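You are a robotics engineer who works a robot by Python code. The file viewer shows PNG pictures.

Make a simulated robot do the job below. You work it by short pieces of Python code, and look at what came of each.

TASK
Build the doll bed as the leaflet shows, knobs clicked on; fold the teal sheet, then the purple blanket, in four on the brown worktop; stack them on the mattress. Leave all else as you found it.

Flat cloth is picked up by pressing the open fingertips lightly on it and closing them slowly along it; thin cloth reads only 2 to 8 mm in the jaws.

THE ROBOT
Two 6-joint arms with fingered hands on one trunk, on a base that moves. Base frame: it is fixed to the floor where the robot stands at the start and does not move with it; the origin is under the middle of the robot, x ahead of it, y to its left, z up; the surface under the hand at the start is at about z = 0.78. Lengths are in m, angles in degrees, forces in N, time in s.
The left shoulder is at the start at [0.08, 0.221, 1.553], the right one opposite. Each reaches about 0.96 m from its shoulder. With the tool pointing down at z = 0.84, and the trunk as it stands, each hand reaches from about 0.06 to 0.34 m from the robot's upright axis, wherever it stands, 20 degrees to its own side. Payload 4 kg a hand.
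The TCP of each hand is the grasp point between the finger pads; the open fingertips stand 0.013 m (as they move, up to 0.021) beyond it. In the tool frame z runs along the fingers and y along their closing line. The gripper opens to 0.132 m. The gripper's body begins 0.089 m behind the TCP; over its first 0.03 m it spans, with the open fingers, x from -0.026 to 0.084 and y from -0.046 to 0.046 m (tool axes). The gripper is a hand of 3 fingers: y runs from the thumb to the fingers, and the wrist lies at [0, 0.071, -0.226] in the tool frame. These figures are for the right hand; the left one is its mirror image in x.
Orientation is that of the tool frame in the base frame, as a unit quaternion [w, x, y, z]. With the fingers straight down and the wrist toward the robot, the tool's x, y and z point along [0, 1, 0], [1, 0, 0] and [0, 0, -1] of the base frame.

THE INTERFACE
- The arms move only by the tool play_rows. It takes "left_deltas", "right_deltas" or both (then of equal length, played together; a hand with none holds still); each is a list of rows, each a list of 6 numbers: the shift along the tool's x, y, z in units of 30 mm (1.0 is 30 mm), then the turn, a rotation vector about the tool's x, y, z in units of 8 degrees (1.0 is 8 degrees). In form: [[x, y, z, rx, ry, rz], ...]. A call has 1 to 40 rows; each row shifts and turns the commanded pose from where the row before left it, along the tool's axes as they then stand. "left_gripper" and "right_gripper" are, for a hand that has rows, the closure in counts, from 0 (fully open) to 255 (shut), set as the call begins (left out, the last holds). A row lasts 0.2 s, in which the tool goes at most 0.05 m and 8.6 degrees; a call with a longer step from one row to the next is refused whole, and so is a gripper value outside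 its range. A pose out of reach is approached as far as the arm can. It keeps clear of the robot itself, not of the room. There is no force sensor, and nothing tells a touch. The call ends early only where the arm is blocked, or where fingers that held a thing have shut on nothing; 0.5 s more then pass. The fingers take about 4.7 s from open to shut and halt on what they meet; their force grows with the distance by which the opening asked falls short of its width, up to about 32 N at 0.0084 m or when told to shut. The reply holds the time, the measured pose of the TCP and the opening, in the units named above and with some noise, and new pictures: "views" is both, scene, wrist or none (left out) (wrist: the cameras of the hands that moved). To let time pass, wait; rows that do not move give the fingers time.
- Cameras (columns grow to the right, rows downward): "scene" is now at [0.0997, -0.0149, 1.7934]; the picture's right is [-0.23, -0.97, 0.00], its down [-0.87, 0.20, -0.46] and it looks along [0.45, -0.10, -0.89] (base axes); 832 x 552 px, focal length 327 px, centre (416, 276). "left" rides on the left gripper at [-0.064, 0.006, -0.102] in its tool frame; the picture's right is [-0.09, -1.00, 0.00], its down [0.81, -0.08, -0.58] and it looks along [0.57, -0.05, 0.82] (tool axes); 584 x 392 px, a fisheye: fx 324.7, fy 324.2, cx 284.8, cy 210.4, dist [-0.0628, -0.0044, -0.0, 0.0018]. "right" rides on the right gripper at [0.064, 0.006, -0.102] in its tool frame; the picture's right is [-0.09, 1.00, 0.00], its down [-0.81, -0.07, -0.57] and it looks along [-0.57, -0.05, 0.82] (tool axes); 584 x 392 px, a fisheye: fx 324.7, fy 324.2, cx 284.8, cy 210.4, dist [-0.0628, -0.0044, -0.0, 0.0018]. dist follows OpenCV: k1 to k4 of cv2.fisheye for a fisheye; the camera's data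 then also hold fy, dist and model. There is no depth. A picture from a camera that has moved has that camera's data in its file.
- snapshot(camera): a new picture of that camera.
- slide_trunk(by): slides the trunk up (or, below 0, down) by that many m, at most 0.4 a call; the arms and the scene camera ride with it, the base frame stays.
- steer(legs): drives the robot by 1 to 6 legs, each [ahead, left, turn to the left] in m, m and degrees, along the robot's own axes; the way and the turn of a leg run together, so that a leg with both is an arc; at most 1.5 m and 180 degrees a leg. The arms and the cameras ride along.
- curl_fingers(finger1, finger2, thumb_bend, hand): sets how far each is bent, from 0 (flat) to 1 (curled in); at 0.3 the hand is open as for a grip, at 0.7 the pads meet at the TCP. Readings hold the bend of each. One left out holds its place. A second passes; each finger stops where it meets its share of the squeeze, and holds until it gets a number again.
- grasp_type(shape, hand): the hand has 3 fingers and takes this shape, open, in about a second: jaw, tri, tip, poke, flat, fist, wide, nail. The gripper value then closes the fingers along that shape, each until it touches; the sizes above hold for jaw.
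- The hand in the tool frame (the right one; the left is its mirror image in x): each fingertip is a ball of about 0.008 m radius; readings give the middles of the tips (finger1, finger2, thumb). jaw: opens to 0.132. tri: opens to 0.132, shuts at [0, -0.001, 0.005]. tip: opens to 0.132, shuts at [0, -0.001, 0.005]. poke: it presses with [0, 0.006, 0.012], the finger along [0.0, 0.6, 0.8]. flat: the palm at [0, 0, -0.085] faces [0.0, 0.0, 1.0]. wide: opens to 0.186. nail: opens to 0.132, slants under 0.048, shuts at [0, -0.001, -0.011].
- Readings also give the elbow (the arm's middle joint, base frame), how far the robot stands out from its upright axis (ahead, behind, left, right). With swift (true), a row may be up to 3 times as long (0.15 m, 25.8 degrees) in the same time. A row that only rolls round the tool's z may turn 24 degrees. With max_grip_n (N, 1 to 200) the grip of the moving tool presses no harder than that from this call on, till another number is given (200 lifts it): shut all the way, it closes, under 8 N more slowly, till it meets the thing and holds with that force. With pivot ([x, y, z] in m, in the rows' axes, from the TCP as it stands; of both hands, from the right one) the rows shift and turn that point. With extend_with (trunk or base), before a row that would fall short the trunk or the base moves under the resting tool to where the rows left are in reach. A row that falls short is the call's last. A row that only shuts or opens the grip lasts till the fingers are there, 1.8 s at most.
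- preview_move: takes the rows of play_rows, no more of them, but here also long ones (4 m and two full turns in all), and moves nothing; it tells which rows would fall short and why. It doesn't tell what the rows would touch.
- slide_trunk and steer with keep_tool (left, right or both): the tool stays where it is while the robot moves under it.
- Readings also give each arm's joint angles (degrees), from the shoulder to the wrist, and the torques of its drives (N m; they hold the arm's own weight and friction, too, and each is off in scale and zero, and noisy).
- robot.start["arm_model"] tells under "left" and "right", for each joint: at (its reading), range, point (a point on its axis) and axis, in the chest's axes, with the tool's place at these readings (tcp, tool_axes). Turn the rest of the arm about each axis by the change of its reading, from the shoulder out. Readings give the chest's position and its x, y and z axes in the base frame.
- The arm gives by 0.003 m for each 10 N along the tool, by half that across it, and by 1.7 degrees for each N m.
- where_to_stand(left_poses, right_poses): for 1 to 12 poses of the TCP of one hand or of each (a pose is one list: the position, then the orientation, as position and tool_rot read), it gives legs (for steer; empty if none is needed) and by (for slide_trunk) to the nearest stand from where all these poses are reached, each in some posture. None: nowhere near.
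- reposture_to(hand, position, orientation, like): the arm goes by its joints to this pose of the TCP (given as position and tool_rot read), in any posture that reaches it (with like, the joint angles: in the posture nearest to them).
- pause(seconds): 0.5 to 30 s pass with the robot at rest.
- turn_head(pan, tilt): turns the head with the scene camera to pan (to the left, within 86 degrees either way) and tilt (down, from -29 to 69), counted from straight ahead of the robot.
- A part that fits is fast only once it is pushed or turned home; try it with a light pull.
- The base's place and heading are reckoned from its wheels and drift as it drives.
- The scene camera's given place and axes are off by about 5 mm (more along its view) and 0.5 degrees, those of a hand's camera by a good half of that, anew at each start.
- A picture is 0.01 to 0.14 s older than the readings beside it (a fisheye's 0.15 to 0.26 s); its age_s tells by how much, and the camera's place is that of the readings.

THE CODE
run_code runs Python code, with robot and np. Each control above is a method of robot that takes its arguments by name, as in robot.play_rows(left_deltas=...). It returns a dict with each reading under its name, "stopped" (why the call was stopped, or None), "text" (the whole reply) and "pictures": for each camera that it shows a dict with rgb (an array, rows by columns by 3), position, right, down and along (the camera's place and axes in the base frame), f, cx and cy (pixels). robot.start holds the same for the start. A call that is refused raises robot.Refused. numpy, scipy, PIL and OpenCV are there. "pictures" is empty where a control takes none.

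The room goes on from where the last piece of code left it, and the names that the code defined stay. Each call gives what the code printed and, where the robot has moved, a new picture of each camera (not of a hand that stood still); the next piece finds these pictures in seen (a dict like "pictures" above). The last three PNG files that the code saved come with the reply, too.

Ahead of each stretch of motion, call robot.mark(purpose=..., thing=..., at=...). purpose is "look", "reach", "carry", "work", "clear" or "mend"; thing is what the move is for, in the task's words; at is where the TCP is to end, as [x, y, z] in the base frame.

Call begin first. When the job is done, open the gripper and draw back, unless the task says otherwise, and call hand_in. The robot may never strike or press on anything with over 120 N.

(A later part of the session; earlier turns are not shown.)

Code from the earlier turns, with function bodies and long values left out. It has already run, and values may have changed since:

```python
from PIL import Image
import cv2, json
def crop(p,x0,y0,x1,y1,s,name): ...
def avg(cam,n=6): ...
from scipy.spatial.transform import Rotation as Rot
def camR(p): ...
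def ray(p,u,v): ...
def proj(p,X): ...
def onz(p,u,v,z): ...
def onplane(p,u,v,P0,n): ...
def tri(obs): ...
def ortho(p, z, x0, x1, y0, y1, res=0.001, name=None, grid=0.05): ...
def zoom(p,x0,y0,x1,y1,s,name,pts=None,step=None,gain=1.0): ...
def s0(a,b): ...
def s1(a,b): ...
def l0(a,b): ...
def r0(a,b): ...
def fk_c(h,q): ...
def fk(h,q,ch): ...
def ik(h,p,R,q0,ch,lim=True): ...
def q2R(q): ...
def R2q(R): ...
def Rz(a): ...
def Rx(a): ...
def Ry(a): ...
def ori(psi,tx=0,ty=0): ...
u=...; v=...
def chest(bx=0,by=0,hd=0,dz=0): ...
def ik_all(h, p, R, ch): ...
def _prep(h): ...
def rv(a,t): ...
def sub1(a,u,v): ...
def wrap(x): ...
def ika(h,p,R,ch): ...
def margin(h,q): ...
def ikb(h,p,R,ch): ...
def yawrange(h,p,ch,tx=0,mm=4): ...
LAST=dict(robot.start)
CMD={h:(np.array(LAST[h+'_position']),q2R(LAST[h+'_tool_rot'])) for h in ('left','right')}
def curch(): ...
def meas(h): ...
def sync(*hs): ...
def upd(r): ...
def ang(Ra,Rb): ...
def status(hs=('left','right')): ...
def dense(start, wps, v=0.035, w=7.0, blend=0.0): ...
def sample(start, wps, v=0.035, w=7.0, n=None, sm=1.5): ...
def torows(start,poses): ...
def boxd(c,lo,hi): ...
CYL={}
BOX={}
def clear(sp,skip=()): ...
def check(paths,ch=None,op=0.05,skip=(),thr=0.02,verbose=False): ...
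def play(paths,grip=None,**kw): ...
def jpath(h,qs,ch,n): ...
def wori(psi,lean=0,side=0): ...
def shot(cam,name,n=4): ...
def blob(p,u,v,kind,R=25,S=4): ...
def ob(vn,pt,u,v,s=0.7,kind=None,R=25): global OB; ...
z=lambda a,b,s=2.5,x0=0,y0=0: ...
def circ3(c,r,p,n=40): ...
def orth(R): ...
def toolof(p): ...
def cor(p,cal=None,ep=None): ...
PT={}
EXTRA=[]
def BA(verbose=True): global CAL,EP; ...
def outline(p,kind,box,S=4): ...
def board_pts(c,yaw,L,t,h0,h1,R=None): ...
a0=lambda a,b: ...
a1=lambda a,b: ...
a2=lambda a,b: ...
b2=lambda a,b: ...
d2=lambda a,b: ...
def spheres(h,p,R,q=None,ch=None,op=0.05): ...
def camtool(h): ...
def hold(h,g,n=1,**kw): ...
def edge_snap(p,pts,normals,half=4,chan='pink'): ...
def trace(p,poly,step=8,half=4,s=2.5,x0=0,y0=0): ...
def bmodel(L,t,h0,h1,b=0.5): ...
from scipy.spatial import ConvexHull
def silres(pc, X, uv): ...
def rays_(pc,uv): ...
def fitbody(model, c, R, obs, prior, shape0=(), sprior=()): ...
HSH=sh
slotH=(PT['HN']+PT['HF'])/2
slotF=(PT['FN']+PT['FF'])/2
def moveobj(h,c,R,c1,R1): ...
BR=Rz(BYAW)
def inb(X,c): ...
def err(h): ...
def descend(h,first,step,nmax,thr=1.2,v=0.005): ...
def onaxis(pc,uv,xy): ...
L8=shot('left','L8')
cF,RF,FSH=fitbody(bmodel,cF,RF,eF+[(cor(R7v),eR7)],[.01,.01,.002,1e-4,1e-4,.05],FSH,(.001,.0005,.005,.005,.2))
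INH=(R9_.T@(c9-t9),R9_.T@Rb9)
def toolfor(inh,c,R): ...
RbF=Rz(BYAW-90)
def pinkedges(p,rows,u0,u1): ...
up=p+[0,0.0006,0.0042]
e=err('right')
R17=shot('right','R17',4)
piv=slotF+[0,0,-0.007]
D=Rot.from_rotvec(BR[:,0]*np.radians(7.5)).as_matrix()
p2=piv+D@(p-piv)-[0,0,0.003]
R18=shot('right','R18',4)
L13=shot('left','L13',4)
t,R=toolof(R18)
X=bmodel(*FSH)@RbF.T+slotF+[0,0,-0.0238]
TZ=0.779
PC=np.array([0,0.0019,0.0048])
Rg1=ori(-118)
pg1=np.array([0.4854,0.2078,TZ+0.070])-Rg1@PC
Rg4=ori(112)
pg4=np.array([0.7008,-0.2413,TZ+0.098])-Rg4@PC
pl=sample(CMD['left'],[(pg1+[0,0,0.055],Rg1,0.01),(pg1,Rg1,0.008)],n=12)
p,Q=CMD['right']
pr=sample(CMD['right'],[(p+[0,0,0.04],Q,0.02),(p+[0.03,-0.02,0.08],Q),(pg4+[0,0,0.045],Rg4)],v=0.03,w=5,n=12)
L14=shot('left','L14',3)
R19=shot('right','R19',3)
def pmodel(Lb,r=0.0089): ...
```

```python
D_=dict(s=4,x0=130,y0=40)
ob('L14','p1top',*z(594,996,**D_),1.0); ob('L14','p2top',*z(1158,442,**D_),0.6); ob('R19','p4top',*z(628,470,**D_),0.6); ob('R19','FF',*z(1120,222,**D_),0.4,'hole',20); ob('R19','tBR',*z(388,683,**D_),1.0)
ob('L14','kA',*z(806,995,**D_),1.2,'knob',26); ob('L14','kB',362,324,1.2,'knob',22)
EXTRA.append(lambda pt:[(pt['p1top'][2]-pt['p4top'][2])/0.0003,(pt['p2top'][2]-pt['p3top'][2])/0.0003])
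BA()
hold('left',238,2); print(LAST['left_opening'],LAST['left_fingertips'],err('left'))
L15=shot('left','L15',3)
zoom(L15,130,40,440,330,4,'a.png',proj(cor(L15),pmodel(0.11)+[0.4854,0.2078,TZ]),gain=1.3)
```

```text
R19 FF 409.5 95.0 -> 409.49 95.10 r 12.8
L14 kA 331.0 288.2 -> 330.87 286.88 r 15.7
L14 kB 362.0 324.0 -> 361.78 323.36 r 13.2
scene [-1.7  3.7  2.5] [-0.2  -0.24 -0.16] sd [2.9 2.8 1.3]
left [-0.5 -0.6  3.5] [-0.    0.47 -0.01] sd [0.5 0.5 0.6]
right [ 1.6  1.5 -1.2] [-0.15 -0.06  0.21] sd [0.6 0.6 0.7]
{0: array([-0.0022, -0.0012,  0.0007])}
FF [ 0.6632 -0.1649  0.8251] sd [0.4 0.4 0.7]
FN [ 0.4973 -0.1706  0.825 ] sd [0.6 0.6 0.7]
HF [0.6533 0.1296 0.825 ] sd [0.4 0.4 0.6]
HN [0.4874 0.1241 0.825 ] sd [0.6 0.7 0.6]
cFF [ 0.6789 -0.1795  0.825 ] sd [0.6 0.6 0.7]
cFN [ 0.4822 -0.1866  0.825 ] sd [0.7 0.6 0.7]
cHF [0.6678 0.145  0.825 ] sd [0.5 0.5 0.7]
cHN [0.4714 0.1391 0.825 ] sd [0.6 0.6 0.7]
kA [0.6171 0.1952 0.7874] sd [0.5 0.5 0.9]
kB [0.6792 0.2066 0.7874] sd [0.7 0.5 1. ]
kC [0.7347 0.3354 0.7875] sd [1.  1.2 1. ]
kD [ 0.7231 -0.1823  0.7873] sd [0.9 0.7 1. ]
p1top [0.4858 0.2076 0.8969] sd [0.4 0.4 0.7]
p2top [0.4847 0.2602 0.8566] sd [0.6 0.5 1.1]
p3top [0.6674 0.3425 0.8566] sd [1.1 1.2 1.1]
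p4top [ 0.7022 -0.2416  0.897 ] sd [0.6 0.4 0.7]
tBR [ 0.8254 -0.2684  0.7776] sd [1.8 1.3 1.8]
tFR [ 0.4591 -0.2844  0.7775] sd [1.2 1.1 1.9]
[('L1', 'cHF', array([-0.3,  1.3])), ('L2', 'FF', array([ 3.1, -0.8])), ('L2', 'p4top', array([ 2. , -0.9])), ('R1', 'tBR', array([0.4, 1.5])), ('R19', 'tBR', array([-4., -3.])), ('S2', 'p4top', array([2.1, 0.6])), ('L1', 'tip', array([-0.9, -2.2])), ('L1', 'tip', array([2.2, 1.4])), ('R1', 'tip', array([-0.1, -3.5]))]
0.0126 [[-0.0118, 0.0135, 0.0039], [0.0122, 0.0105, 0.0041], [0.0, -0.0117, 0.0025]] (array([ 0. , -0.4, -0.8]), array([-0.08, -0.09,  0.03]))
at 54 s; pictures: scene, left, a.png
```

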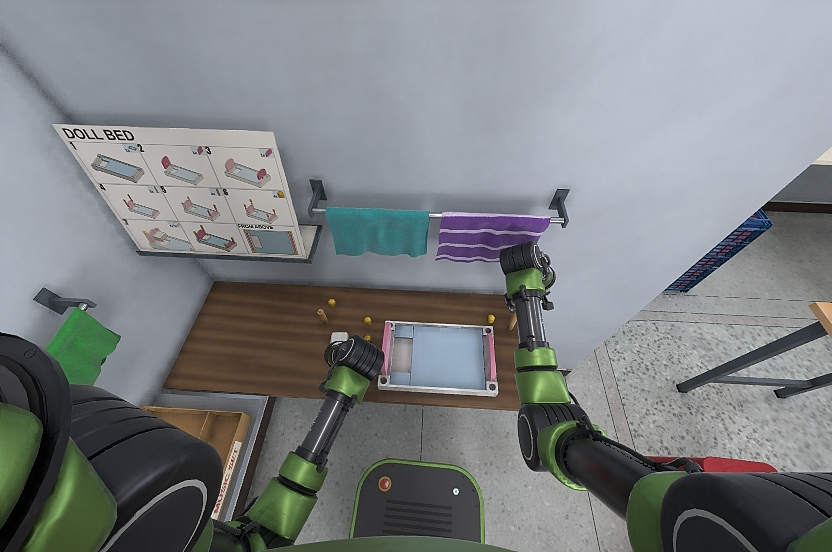

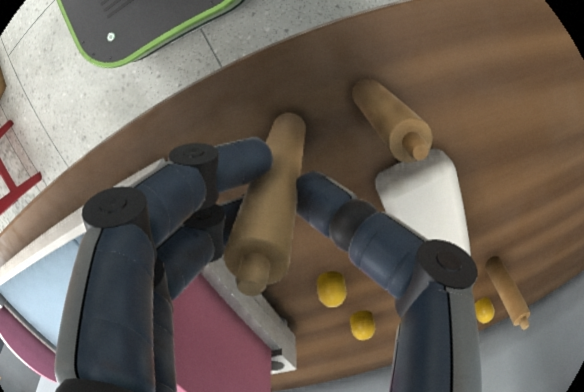

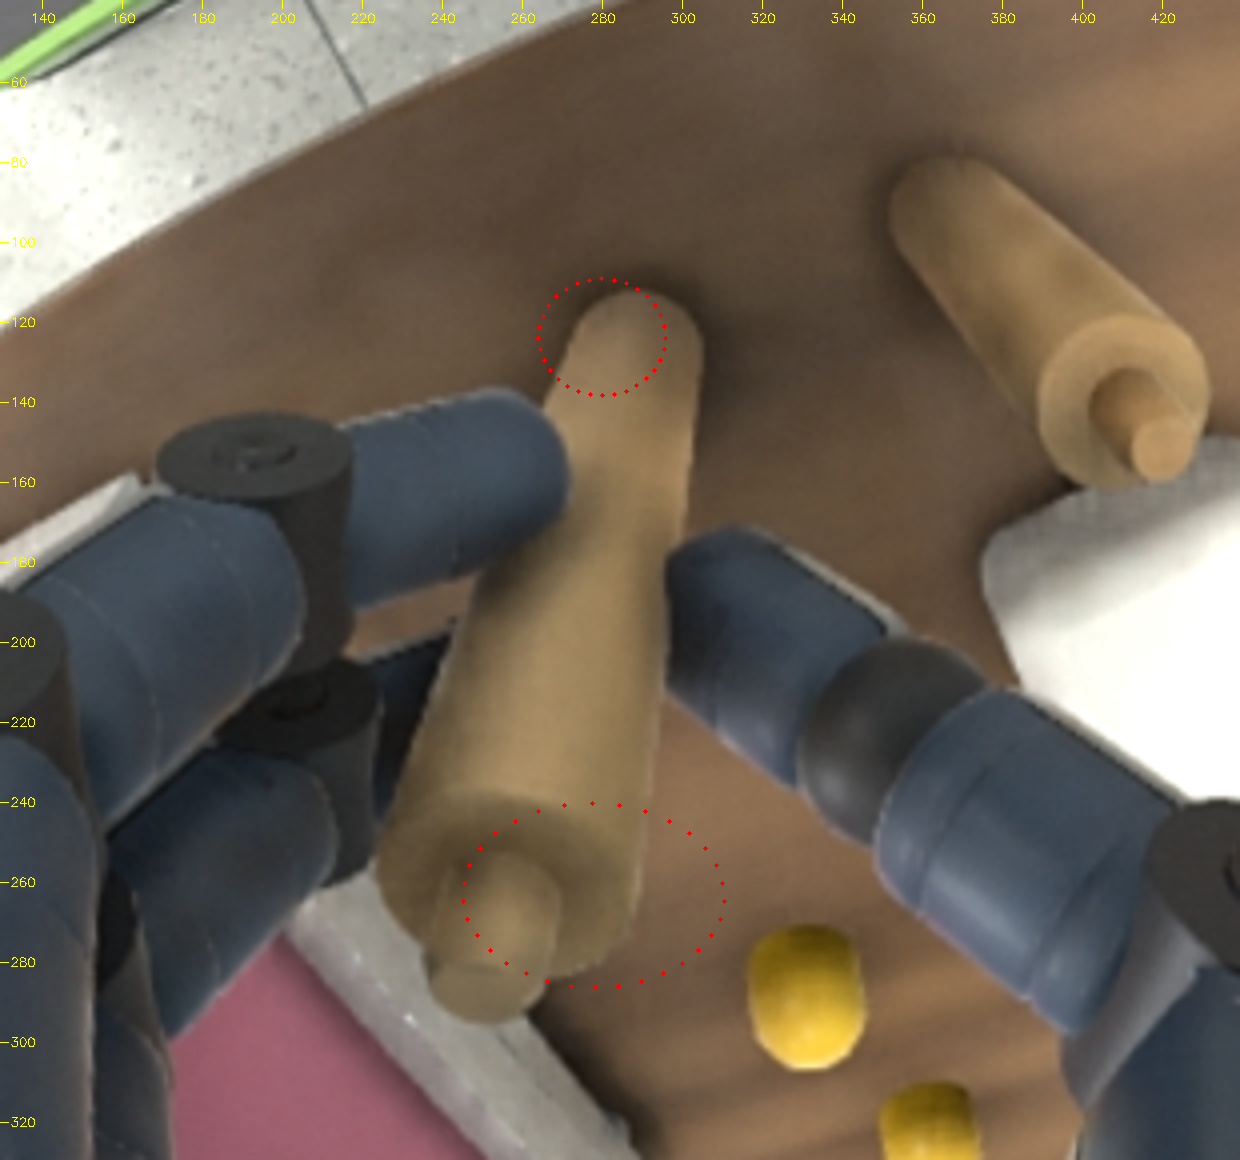

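```python
def hullpts(pc,X,step=5):
    uv=proj(pc,X); D=X-pc['position']; a=(D/np.linalg.norm(D,axis=1)[:,None]).mean(0); a/=np.linalg.norm(a); e1=np.cross(a,pc['down']);e1/=np.linalg.norm(e1);e2=np.cross(a,e1)
    Q=np.stack([D@e1,D@e2],1)/(D@a)[:,None]; idx=ConvexHull(Q).vertices
    P3=np.vstack([np.linspace(X[i],X[j],30,endpoint=False) for i,j in zip(idx,np.roll(idx,-1))]); uv=proj(pc,P3)
    s=np.r_[0,np.cumsum(np.linalg.norm(np.diff(uv,axis=0),axis=1))]; ss=np.arange(1.5,s[-1]-1.5,step)
    f=lambda s_:np.stack([np.interp(s_,s,uv[:,0]),np.interp(s_,s,uv[:,1])],1)
    P_=f(ss); T=f(ss+1.5)-f(ss-1.5); T/=np.linalg.norm(T,axis=1)[:,None]; N=np.stack([T[:,1],-T[:,0]],1)
    if ((P_-P_.mean(0))*N).sum()<0: N=-N
    return P_,N
def px(p,uv): 
    uv=np.atleast_2d(uv).astype(np.float32); return cv2.remap(np.asarray(p['rgb'],np.float32),uv[:,0][None],uv[:,1][None],cv2.INTER_LINEAR)[0]
def track(p,model,c,R,prior,halves=(6,3,2),ok=None,step=4,extra=(),name=None,box=None):
    pc=cor(p); c0_,R0_=c,R
    for hf in halves:
        P_,N=hullpts(pc,model()@R.T+c,step); m=(P_[:,0]>8)&(P_[:,0]<575)&(P_[:,1]>8)&(P_[:,1]<384); P_,N=P_[m],N[m]
        E=edge_snap(p,P_,N,hf); ci=px(p,E-3*N); co=px(p,E+3*N)
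        g=(np.linalg.norm(ci-co,axis=1)>14)&ok(ci,co,E)
        import io,contextlib
        with contextlib.redirect_stdout(io.StringIO()) as so: c,R,_=fitbody(model,c0_,R0_,[(pc,E[g])]+list(extra),prior)
    print(so.getvalue().strip(),'n',g.sum())
    if name:
        uv=proj(pc,model()@R.T+c); b=box or (int(uv[:,0].min()-45),int(max(uv[:,1].min()-35,0)),int(uv[:,0].max()+45),int(uv[:,1].max()+25)); s=min(10,1000/(b[3]-b[1]))
        im=zoom(p,*b,s,None,uv,gain=1.25)
        for q in E[g]: cv2.circle(im,(int((q[0]-b[0]+.5)*s),int((q[1]-b[1]+.5)*s)),2,(0,255,0),-1)
        Image.fromarray(im).save(name)
    return c,R,(pc,E[g])
def woodok(ci,co,E): return (ci[:,0]-ci[:,2]>18)&~((co[:,2]>co[:,0]+4)&(co.max(1)<125))
def axisR(a):
    a=a/np.linalg.norm(a); v=np.cross([0,0,1],a); return Rot.from_rotvec(v/max(np.linalg.norm(v),1e-9)*np.arccos(a[2])).as_matrix()
def postinit(p,ub,ut,zb,Lb):
    pc=cor(p); b=onz(pc,*ub,zb); t=onz(pc,*ut,zb+Lb); return b,axisR(t-b)
def tilt(R): return np.round(np.degrees(R[:2,2]),2)
PPR=[.004,.004,.0006,.1,.1,1e-4]
c,R=postinit(L15,z(641,349,**D_),z(508,885,**D_),TZ+0.0007,0.11)
c,R,_=track(L15,lambda:pmodel(0.11),c,R,PPR,ok=woodok,name='a.png'); print(c,tilt(R))
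def gcheck(paths,op,allow=(),lim=0.0,**k):
    import io,contextlib,re
    with contextlib.redirect_stdout(io.StringIO()) as so: check(paths,op=op,**k)
    s=so.getvalue(); print(s.replace('np.float64','').strip())
    bad='UNREACH' in s or any(float(m)<1.5 for m in re.findall(r"margin \(np.float64\((-?[\d.]+)\)",s)) or any(float(d)<lim and k_ not in allow for k_,d in re.findall(r"'(\w+)': \((-?[\d.]+),",s)) or float(re.search(r"hand-hand \((-?[\d.]+)",s).group(1))<0.005
    assert not bad,'check failed'
def cmdfor(h,c,R,c1,R1):
    return moveobj(h,c,R,c1,R1)
tg=moveobj('left',c,R,PT['HN']+[0,0,0.0045],Rz(2)); p,Q=CMD['left']
pl=sample(CMD['left'],[(p+[0,0,0.015],Q,0.012),(p+[0,0,0.058],Q,0.025),(tg[0]+[0,0,0.008],tg[1],0.025),(tg[0],tg[1],0.008)])
gcheck({'left':pl},0.012,allow=('post1',))
robot.mark(purpose="carry", thing="long post", at=list(map(float,tg[0])))
t0,Q0=toolof(L15); INH=(Q0.T@(c-t0),Q0.T@R)
play({'left':pl}); print(err('left'),LAST['left_opening'])
L16=shot('left','L16',5); t,Q=toolof(L16)
c,R,_=track(L16,lambda:pmodel(0.11),t+Q@INH[0],Q@INH[1],PPR,ok=woodok,name='b.png'); print(inb(c,PT['HN']),tilt(R),'pred',inb(t+Q@INH[0],PT['HN']))
def ring(c,r=0.0094): a=np.linspace(0,2*np.pi,24,endpoint=False); return c+np.stack([r*np.cos(a),r*np.sin(a),0*a],1)
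u,v=proj(cor(L16),PT['HN']); zoom(L16,int(u-45),int(v-45),int(u+45),int(v+45),11,'c.png',proj(cor(L16),ring(PT['HN'])))
```

```text
rms 0.49 px sd mm [0.2 0.1 0.4] deg [0.15 0.16 0.01] n 65
[0.4882 0.212  0.7817] [-4.36 -4.26]
left 9 rows; joint margin ((12.8), 7, array([ -26.,  -10.,    0.,  113.,  -35., -102.,  -98.])) max step 4 | near: {'hb': (-0.001, 'tip', 8), 'post1': (-0.001, 'tip', 3), 'post2': (0.019, 'fing', 0)}
hand-hand (0.17, 8, 'wrist', 'arm')
Traceback (most recent call last):
  File "code52", line 47, in <module>
    gcheck({'left':pl},0.012,allow=('post1',))
    ~~~~~~^^^^^^^^^^^^^^^^^^^^^^^^^^^^^^^^^^^^
  File "code52", line 42, in gcheck
    assert not bad,'check failed'
           ^^^^^^^
AssertionError: check failed
at 54 s; pictures: a.png
```

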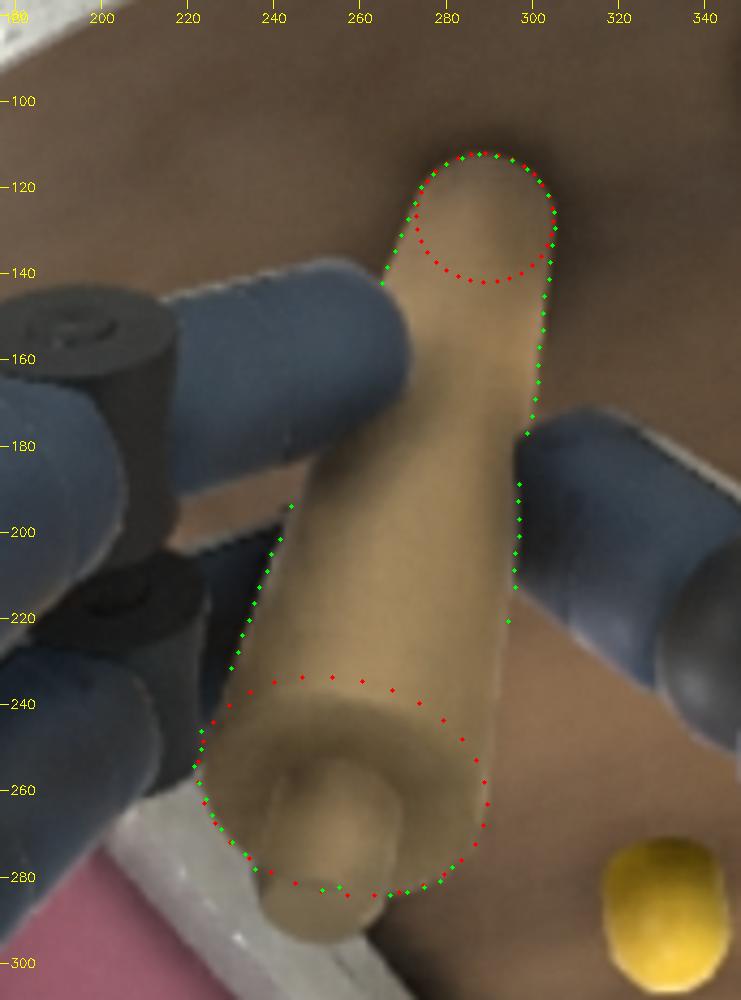

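```python
for k in('hb','fb'): BOX.pop(k,None)
BRD={'hb':(slotH+[0,0,-0.0238],HSH),'fb':(slotF+[0,0,-0.0238],FSH)}
_clear=clear
def clear(sp,skip=()):
    best=_clear(sp,skip)
    for k,(c0_,sh) in BRD.items():
        s=np.sin(np.linspace(-np.pi/2,np.pi/2,31)); top=sh[2]+(sh[3]-sh[2])*np.clip(1-s**2,0,1)**sh[4]
        for c,r,n in sp:
            l=BR.T@(c-c0_); d=np.sqrt(((l[0]-s*sh[0]/2)**2+np.clip(l[2]-top,0,None)**2).min()+max(abs(l[1])-sh[1]/2,0)**2)-r
            if k not in best or d<best[k][0]: best[k]=(d,n)
    return best
c_,R_,ob14=track(L14,lambda:pmodel(0.11),np.array([0.4858,0.2076,TZ]),np.eye(3),[.002,.002,.001,1e-4,1e-4,1e-4],ok=woodok)
c_,R_,sh=fitbody(pmodel,np.array([0.4858,0.2076,TZ]),np.eye(3),[ob14],[.0005,.0005,.0005,1e-4,1e-4,1e-4],(0.11,0.0089),(.002,.001)); print(c_,sh)
PL,PR=sh
PPR=[.004,.004,.0002,.1,.1,1e-4]
c,R=postinit(L15,z(641,349,**D_),z(508,885,**D_),c_[2]+0.0009,PL)
c,R,_=track(L15,lambda:pmodel(PL,PR),c,R,PPR,ok=woodok,name='a.png'); print(c,tilt(R))
```

```text
rms 0.66 px sd mm [0.2 0.1 0.3] deg [0.01 0.01 0.01] n 76
rms 0.55 px sd mm [0.3 0.1 0.5] deg [0.01 0.01 0.01]
[0.4864 0.2074 0.7792] [0.1103 0.0092]
rms 0.51 px sd mm [0.2 0.1 0.3] deg [0.13 0.14 0.01] n 68
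[0.4891 0.2115 0.7796] [-3.97 -4.46]
at 54 s; pictures: a.png
```

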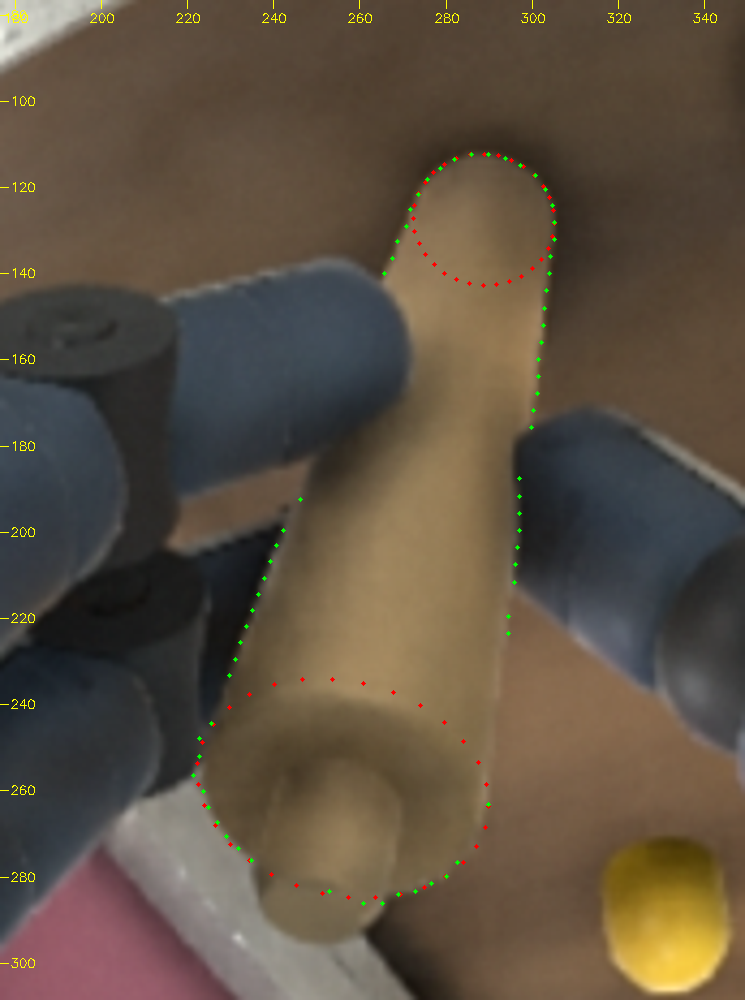

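```python
PR=0.0091
tg=moveobj('left',c,R,PT['HN']+[0,0,0.0045],Rz(2)); p,Q=CMD['left']
pl=sample(CMD['left'],[(p+[0,0,0.015],Q,0.012),(p+[0,0,0.058],Q,0.025),(tg[0]+[0,0,0.008],tg[1],0.025),(tg[0],tg[1],0.008)])
gcheck({'left':pl+[(tg[0]-[0,0,0.03],tg[1])]},0.009,allow=('post1',))
robot.mark(purpose="carry", thing="long post", at=list(map(float,tg[0])))
t0,Q0=toolof(L15); INH=(Q0.T@(c-t0),Q0.T@R)
play({'left':pl}); print(err('left'),LAST['left_opening'])
L16=shot('left','L16',5); t,Q=toolof(L16)
c,R,_=track(L16,lambda:pmodel(PL,PR),t+Q@INH[0],Q@INH[1],PPR,ok=woodok,name='b.png'); print(inb(c,PT['HN']),tilt(R),'pred',inb(t+Q@INH[0],PT['HN']))
def ring(c,r=0.0094): a=np.linspace(0,2*np.pi,24,endpoint=False); return c+np.stack([r*np.cos(a),r*np.sin(a),0*a],1)
u,v=proj(cor(L16),PT['HN']); zoom(L16,int(u-45),int(v-45),int(u+45),int(v+45),11,'c.png',proj(cor(L16),ring(PT['HN'])))
```

```text
left 10 rows; joint margin ((12.9), 7, array([ -26.,  -11.,    0.,  114.,  -35., -102.,  -98.])) max step 5 | near: {'post1': (-0.002, 'tip', 2), 'post2': (0.019, 'fing', 0), 'hb': (0.004, 'tip', 9)}
hand-hand (0.172, 8, 'wrist', 'arm')
(array([ 0.8, -0.6, -0.5]), array([ 0.11, -0.26,  0.1 ])) 0.012
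rms 0.45 px sd mm [0.2 0.1 0.3] deg [0.11 0.15 0.01] n 71
[-0.2 -1.9  3.6] [1.31 1.67] pred [1.  0.1 4.7]
at 57 s; pictures: scene, left, b.png, c.png
```

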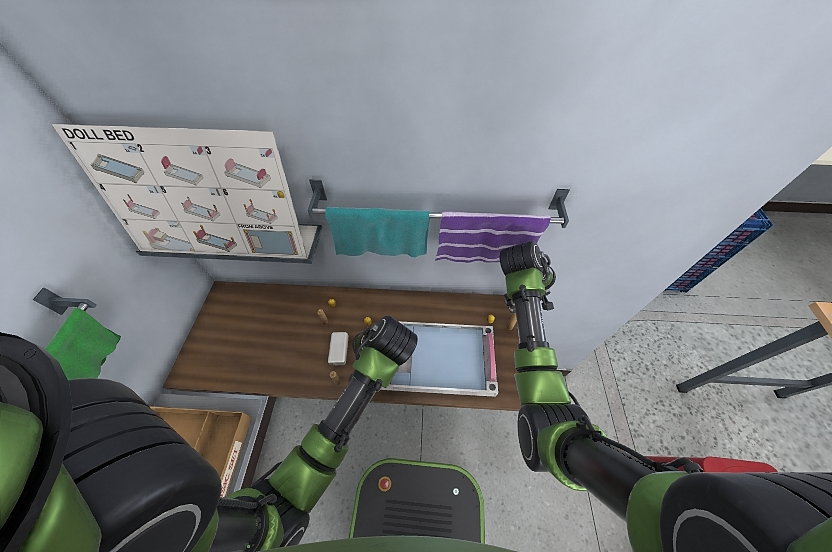

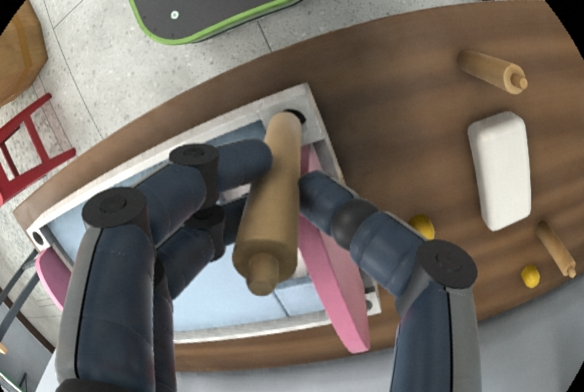

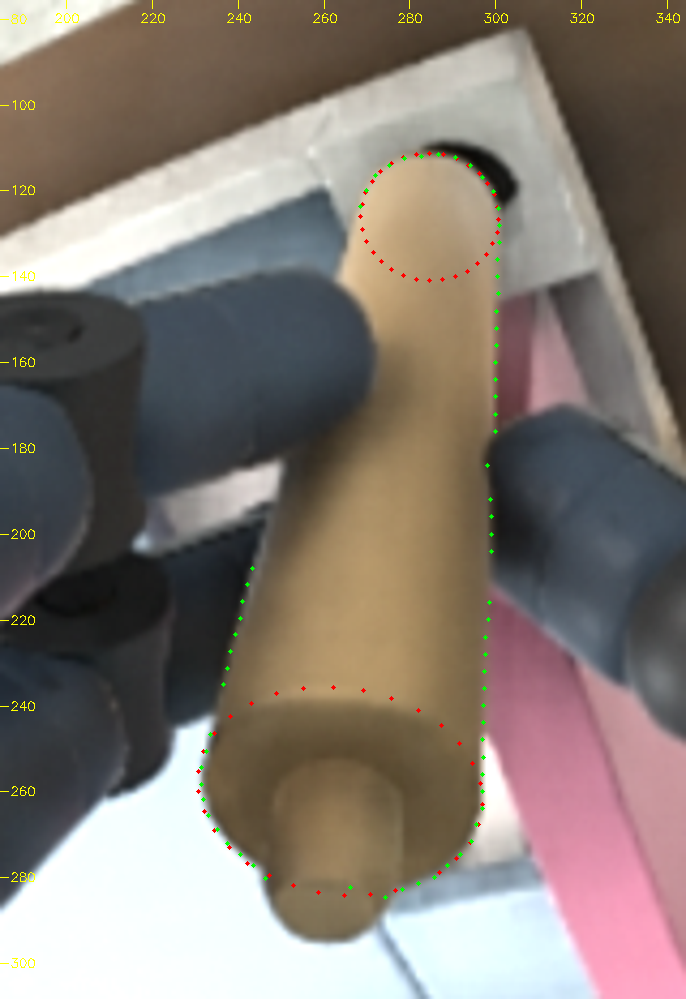

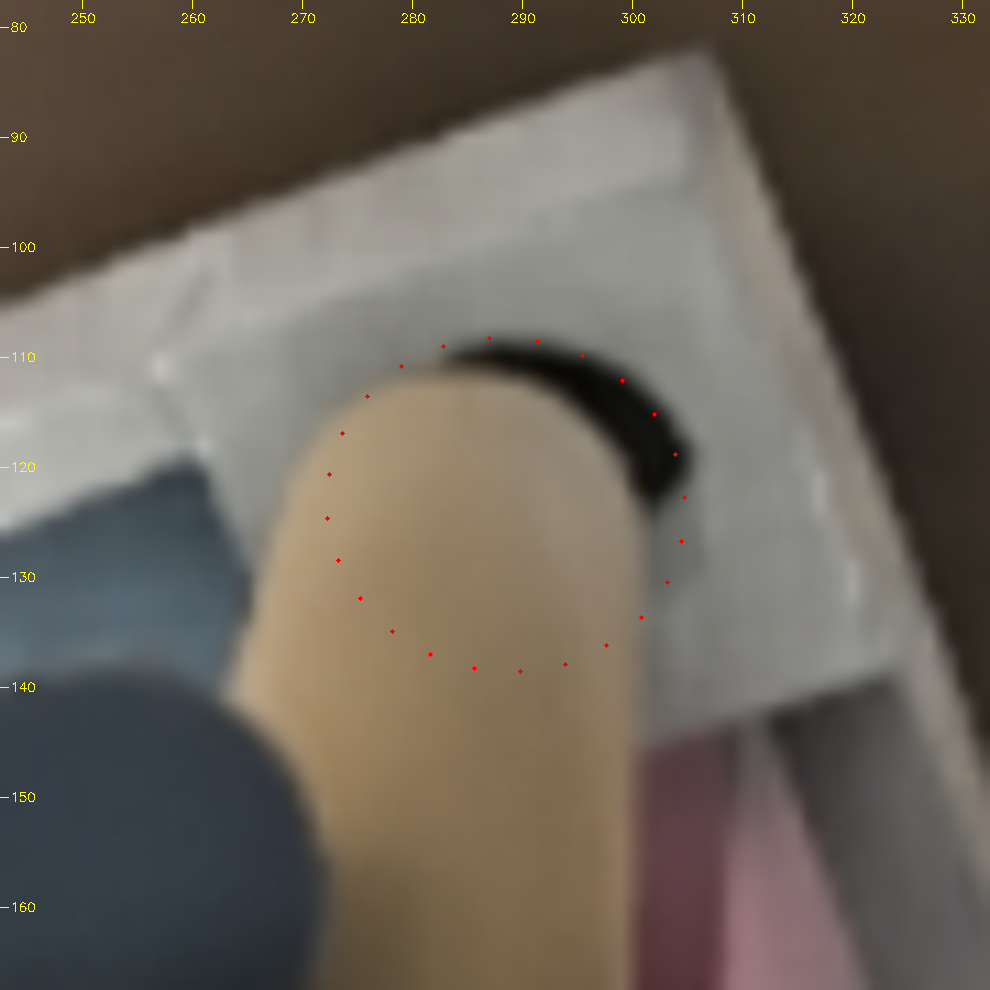

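```python
PPR=[.004,.004,.00003,.1,.1,1e-4]
def inhand(h,name,Lb,png=None,n=4):
    global INH
    p=shot(h,name,n); t,Q=toolof(p)
    c,R,_=track(p,lambda:pmodel(Lb,PR),t+Q@INH[0],Q@INH[1],PPR,ok=woodok,name=png,halves=(7,4,2,2))
    print(' drift mm (tool axes)',np.round((Q.T@(c-t)-INH[0])*1000,1)); INH=(Q.T@(c-t),Q.T@R); return p,c,R
def upright(h,c,R,c1):
    D=axisR(R[:,2]).T; p,Q=CMD[h]; return c1+D@(p-c),D@Q
c,R,_=track(L16,lambda:pmodel(PL,PR),t+Q@INH[0],Q@INH[1],PPR,ok=woodok); INH=(Q.T@(c-t),Q.T@R); print(inb(c,PT['HN']),tilt(R))
hole=PT['HN']+[0.0002,0.0003,0]
tg=upright('left',c,R,hole+[0,0,0.002])
play({'left':sample(CMD['left'],[tg],v=0.003,w=2,sm=0.5)}); print(err('left'))
L17,c,R=inhand('left','L17',PL,'b.png'); print(inb(c,hole),tilt(R))
u,v=proj(cor(L17),hole); zoom(L17,int(u-45),int(v-45),int(u+45),int(v+45),11,'c.png',proj(cor(L17),ring(hole,0.0096)))
```

```text
rms 0.61 px sd mm [0.2 0.1 0. ] deg [0.09 0.12 0.01] n 72
[-0.5 -1.8  4.7] [0.99 1.84]
(array([ 0.4, -0.4, -0.6]), array([-0.04,  0.09,  0.09]))
rms 0.61 px sd mm [0.2 0.1 0. ] deg [0.1  0.13 0.01] n 72
 drift mm (tool axes) [0.2 0.  0. ]
[-0.7 -0.1  1.9] [0.28 0.24]
at 57 s; pictures: scene, b.png, c.png
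```

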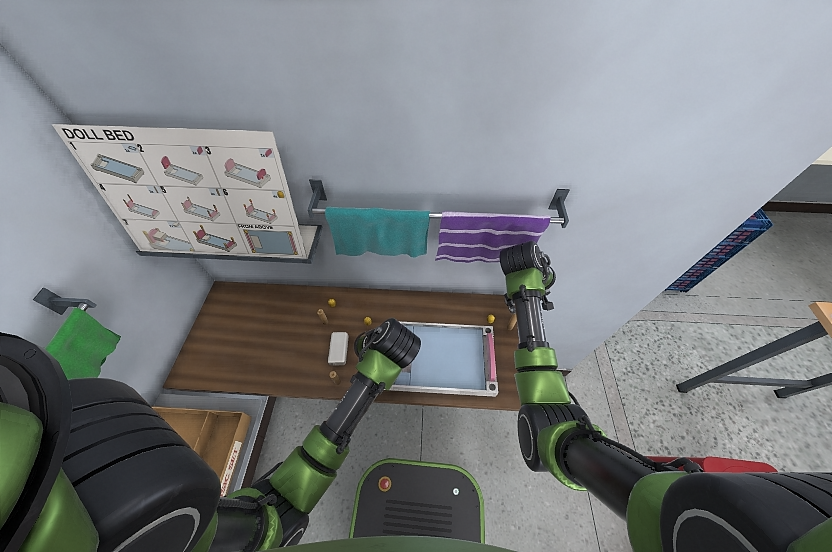

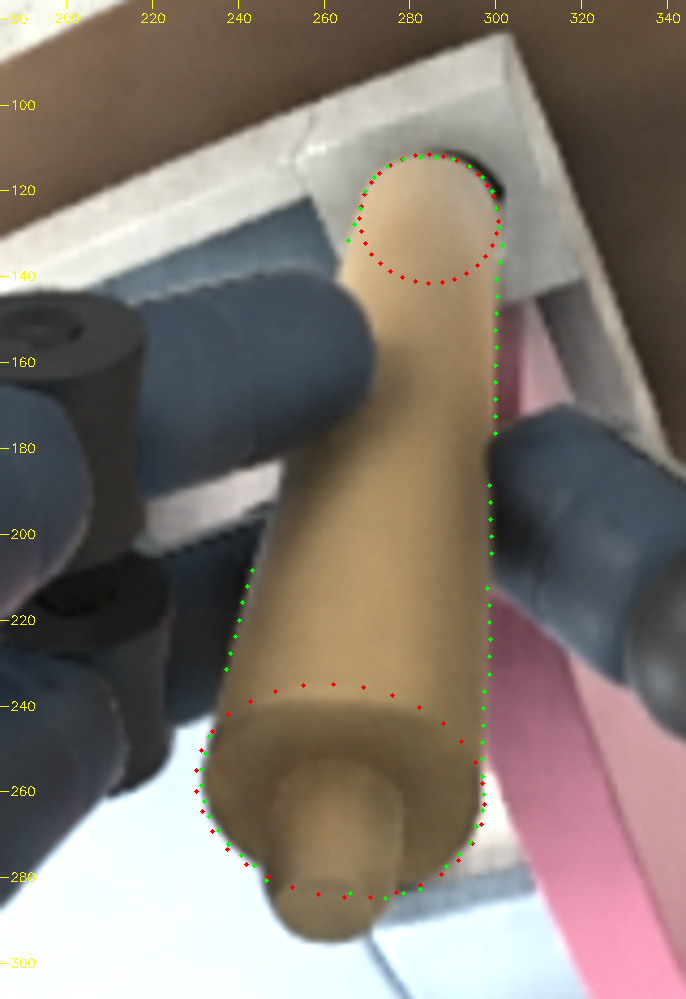

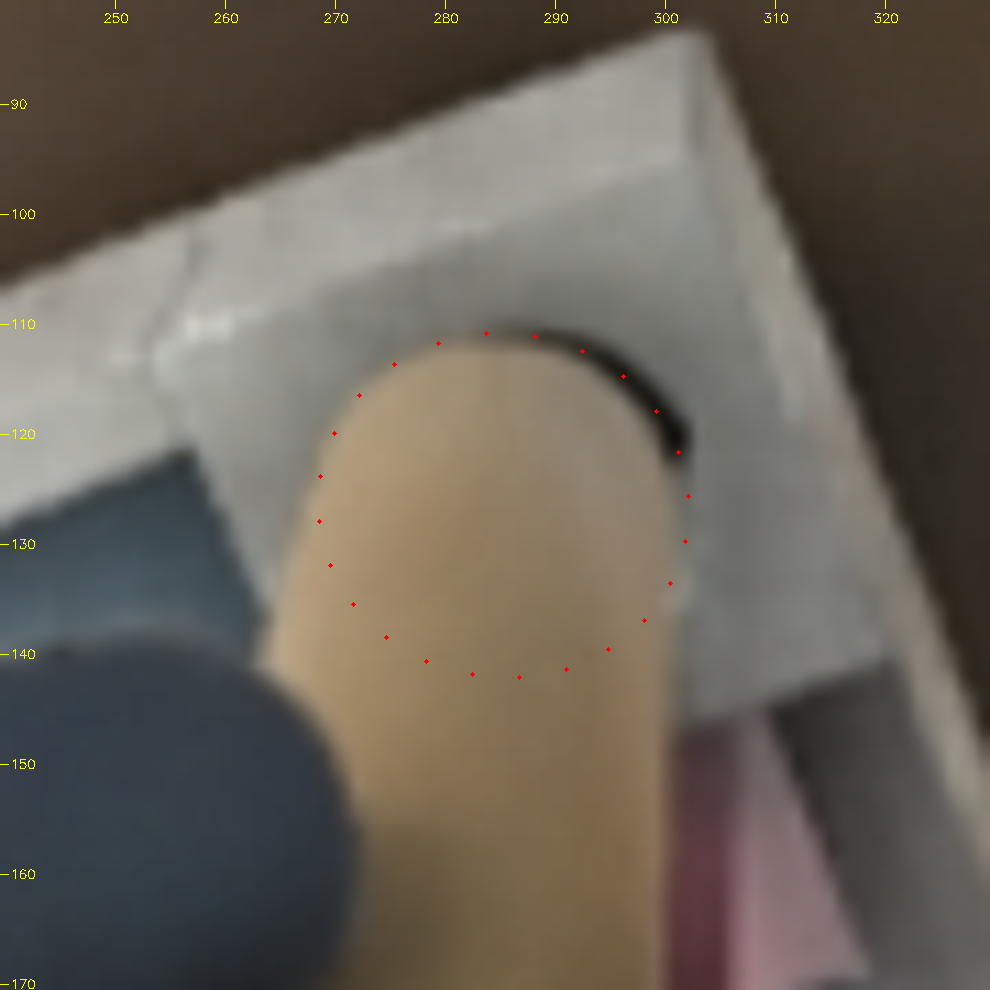

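```python
p,Q=CMD['left']; d=np.array([0.0008,0.0005,0])
robot.mark(purpose="carry", thing="long post", at=list(map(float,p+d-[0,0,0.026])))
play({'left':[(p+d,Q),(p+d-[0,0,0.0015],Q),(p+d-[0,0,0.0035],Q),(p+d-[0,0,0.006],Q)]}); e=err('left'); print(e)
if e[0][2]<0.5: print(descend('left',0.0205,0.004,3))
L18,c,R=inhand('left','L18',PL,'b.png'); print(inb(c,hole),tilt(R))
```

```text
(array([ 0.4, -0.6, -0.7]), array([-0.08,  0.05,  0.1 ]))
z 0.8746 (array([ 0. , -0.2, -0.1]), array([-0.07,  0.02,  0.11])) 0.0122 [-1.95, 6.51, -0.04, 5.36, -0.18, 0.12, -0.01]
z 0.8706 (array([ 0.2, -0.8,  3. ]), array([-0.09, -0.05,  0.06])) 0.0126 [-0.34, 4.09, 0.91, 4.5, -0.03, 0.24, 0.07]
True
rms 0.52 px sd mm [0.9 0.5 0. ] deg [0.27 0.5  0.01] n 62
 drift mm (tool axes) [-0.1 -0.6 -0. ]
[  0.2   0.5 -25. ] [ 0.36 -0.28]
at 61 s; pictures: scene, left, b.png
```

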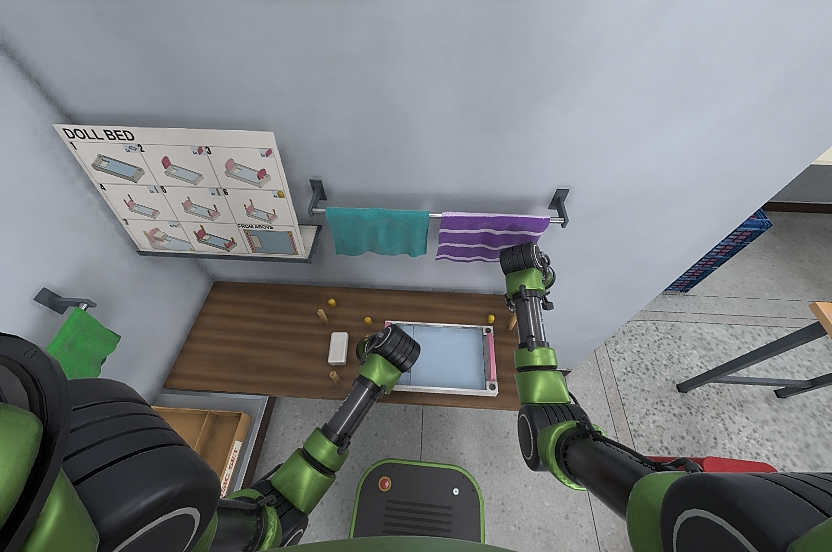

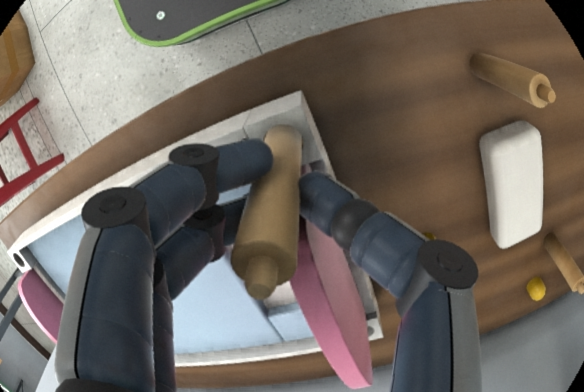

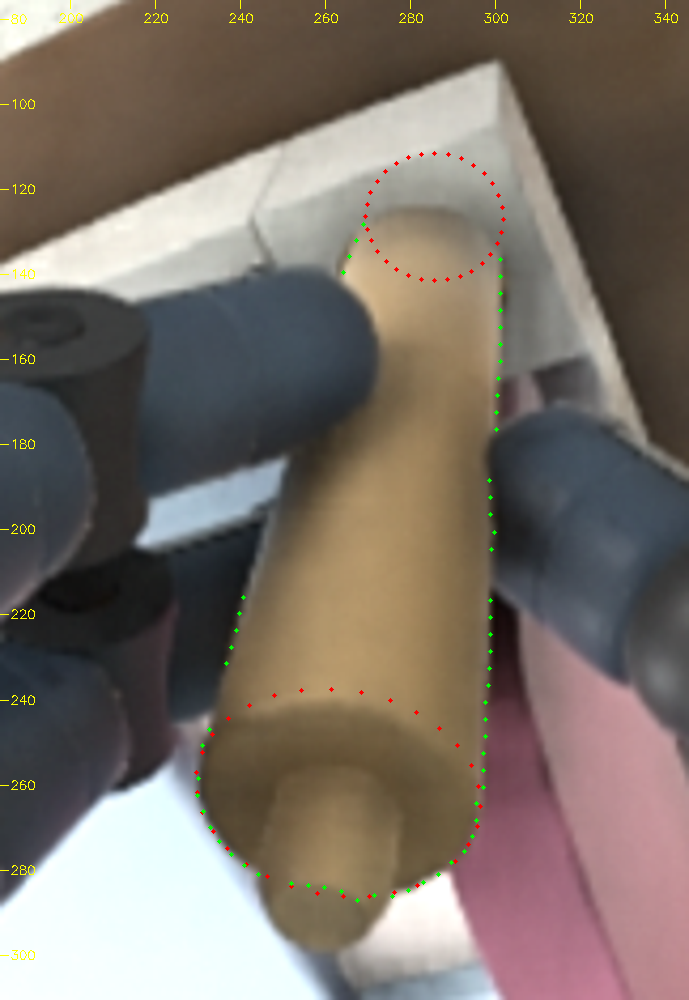

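```python
CYL['post1']=(PT['HN'][0],PT['HN'][1],0.921,0.009); CYL['post4']=(*PT['p4top'][:2],0.898,0.009); CYL['post2']=(*PT['p2top'][:2],0.857,0.009)
robot.mark(purpose="clear", thing="long post", at=list(map(float,CMD['left'][0])))
p,Q=CMD['left']
play({'left':[(p+[0,0,0.003],Q)]*3},grip={'left':188}); print(LAST['left_opening'])
Rg2=ori(-125); pg2=np.r_[PT['p2top'][:2],TZ+0.055]-Rg2@PC
Rg4=ori(112); pg4=np.r_[PT['p4top'][:2],TZ+0.098]-Rg4@PC+[-0.0005,0.0009,-0.0005]
p,Q=CMD['left']
pl=sample(CMD['left'],[(p+[0,0,0.066],Q,0.022),(pg2+[0,-0.06,0.10],Rg2),(pg2+[0,0,0.04],Rg2),(pg2,Rg2,0.014)],n=14)
pr=sample(CMD['right'],[(pg4,Rg4,0.008)],n=6); pr=[CMD['right']]*8+pr
gcheck({'left':pl,'right':pr},0.035,allow=('rail',))
robot.mark(purpose="reach", thing="long post", at=list(map(float,pg4)))
play({'left':pl,'right':pr}); print(err('left'),err('right'))
R20=shot('right','R20',3); L19=shot('left','L19',3)
c4_,R_,_=track(R20,lambda:pmodel(PL,PR),np.r_[PT['p4top'][:2],TZ],np.eye(3),[.002,.002,.0001,1e-4,1e-4,1e-4],ok=woodok,name='a.png'); t,Q=toolof(R20); print(c4_,Q.T@(c4_-t))
PS=0.0675
c2_,R_,_=track(L19,lambda:pmodel(PS,PR),np.r_[PT['p2top'][:2],TZ],np.eye(3),[.002,.002,.0001,1e-4,1e-4,1e-4],ok=woodok,name='b.png'); t,Q=toolof(L19); print(c2_,Q.T@(c2_-t))
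```

```text
0.0344
left 14 rows; joint margin ((9.6), 3, array([ -28.,  -10.,    0.,  117.,  -38., -105., -100.])) max step 6 | near: {'post1': (0.006, 'tip', 4), 'post2': (0.01, 'tip', 13), 'hb': (0.013, 'tip', 0)}
right 14 rows; joint margin ((26.8), 0, array([  -5.,   16.,    0.,   86.,  -38.,  -88., -110.])) max step 2 | near: {'rail': (-0.004, 'body', 0), 'post4': (0.01, 'tip', 13)}
hand-hand (0.165, 1, 'wrist', 'arm')
(array([-0.3,  0. , -0.2]), array([ 0.02, -0.01,  0.09])) (array([ 0.3, -0.5, -0. ]), array([ 0.01,  0.12, -0.05]))
rms 0.60 px sd mm [0.2 0.1 0.2] deg [0.01 0.01 0.01] n 68
[ 0.701  -0.2415  0.7789] [0.0008 0.0019 0.1024]
rms 0.50 px sd mm [0.1 0.1 0.1] deg [0.01 0.01 0.01] n 57
[0.4854 0.2595 0.779 ] [0.0012 0.002  0.0596]
at 66 s; pictures: scene, right, left, a.png, b.png
```

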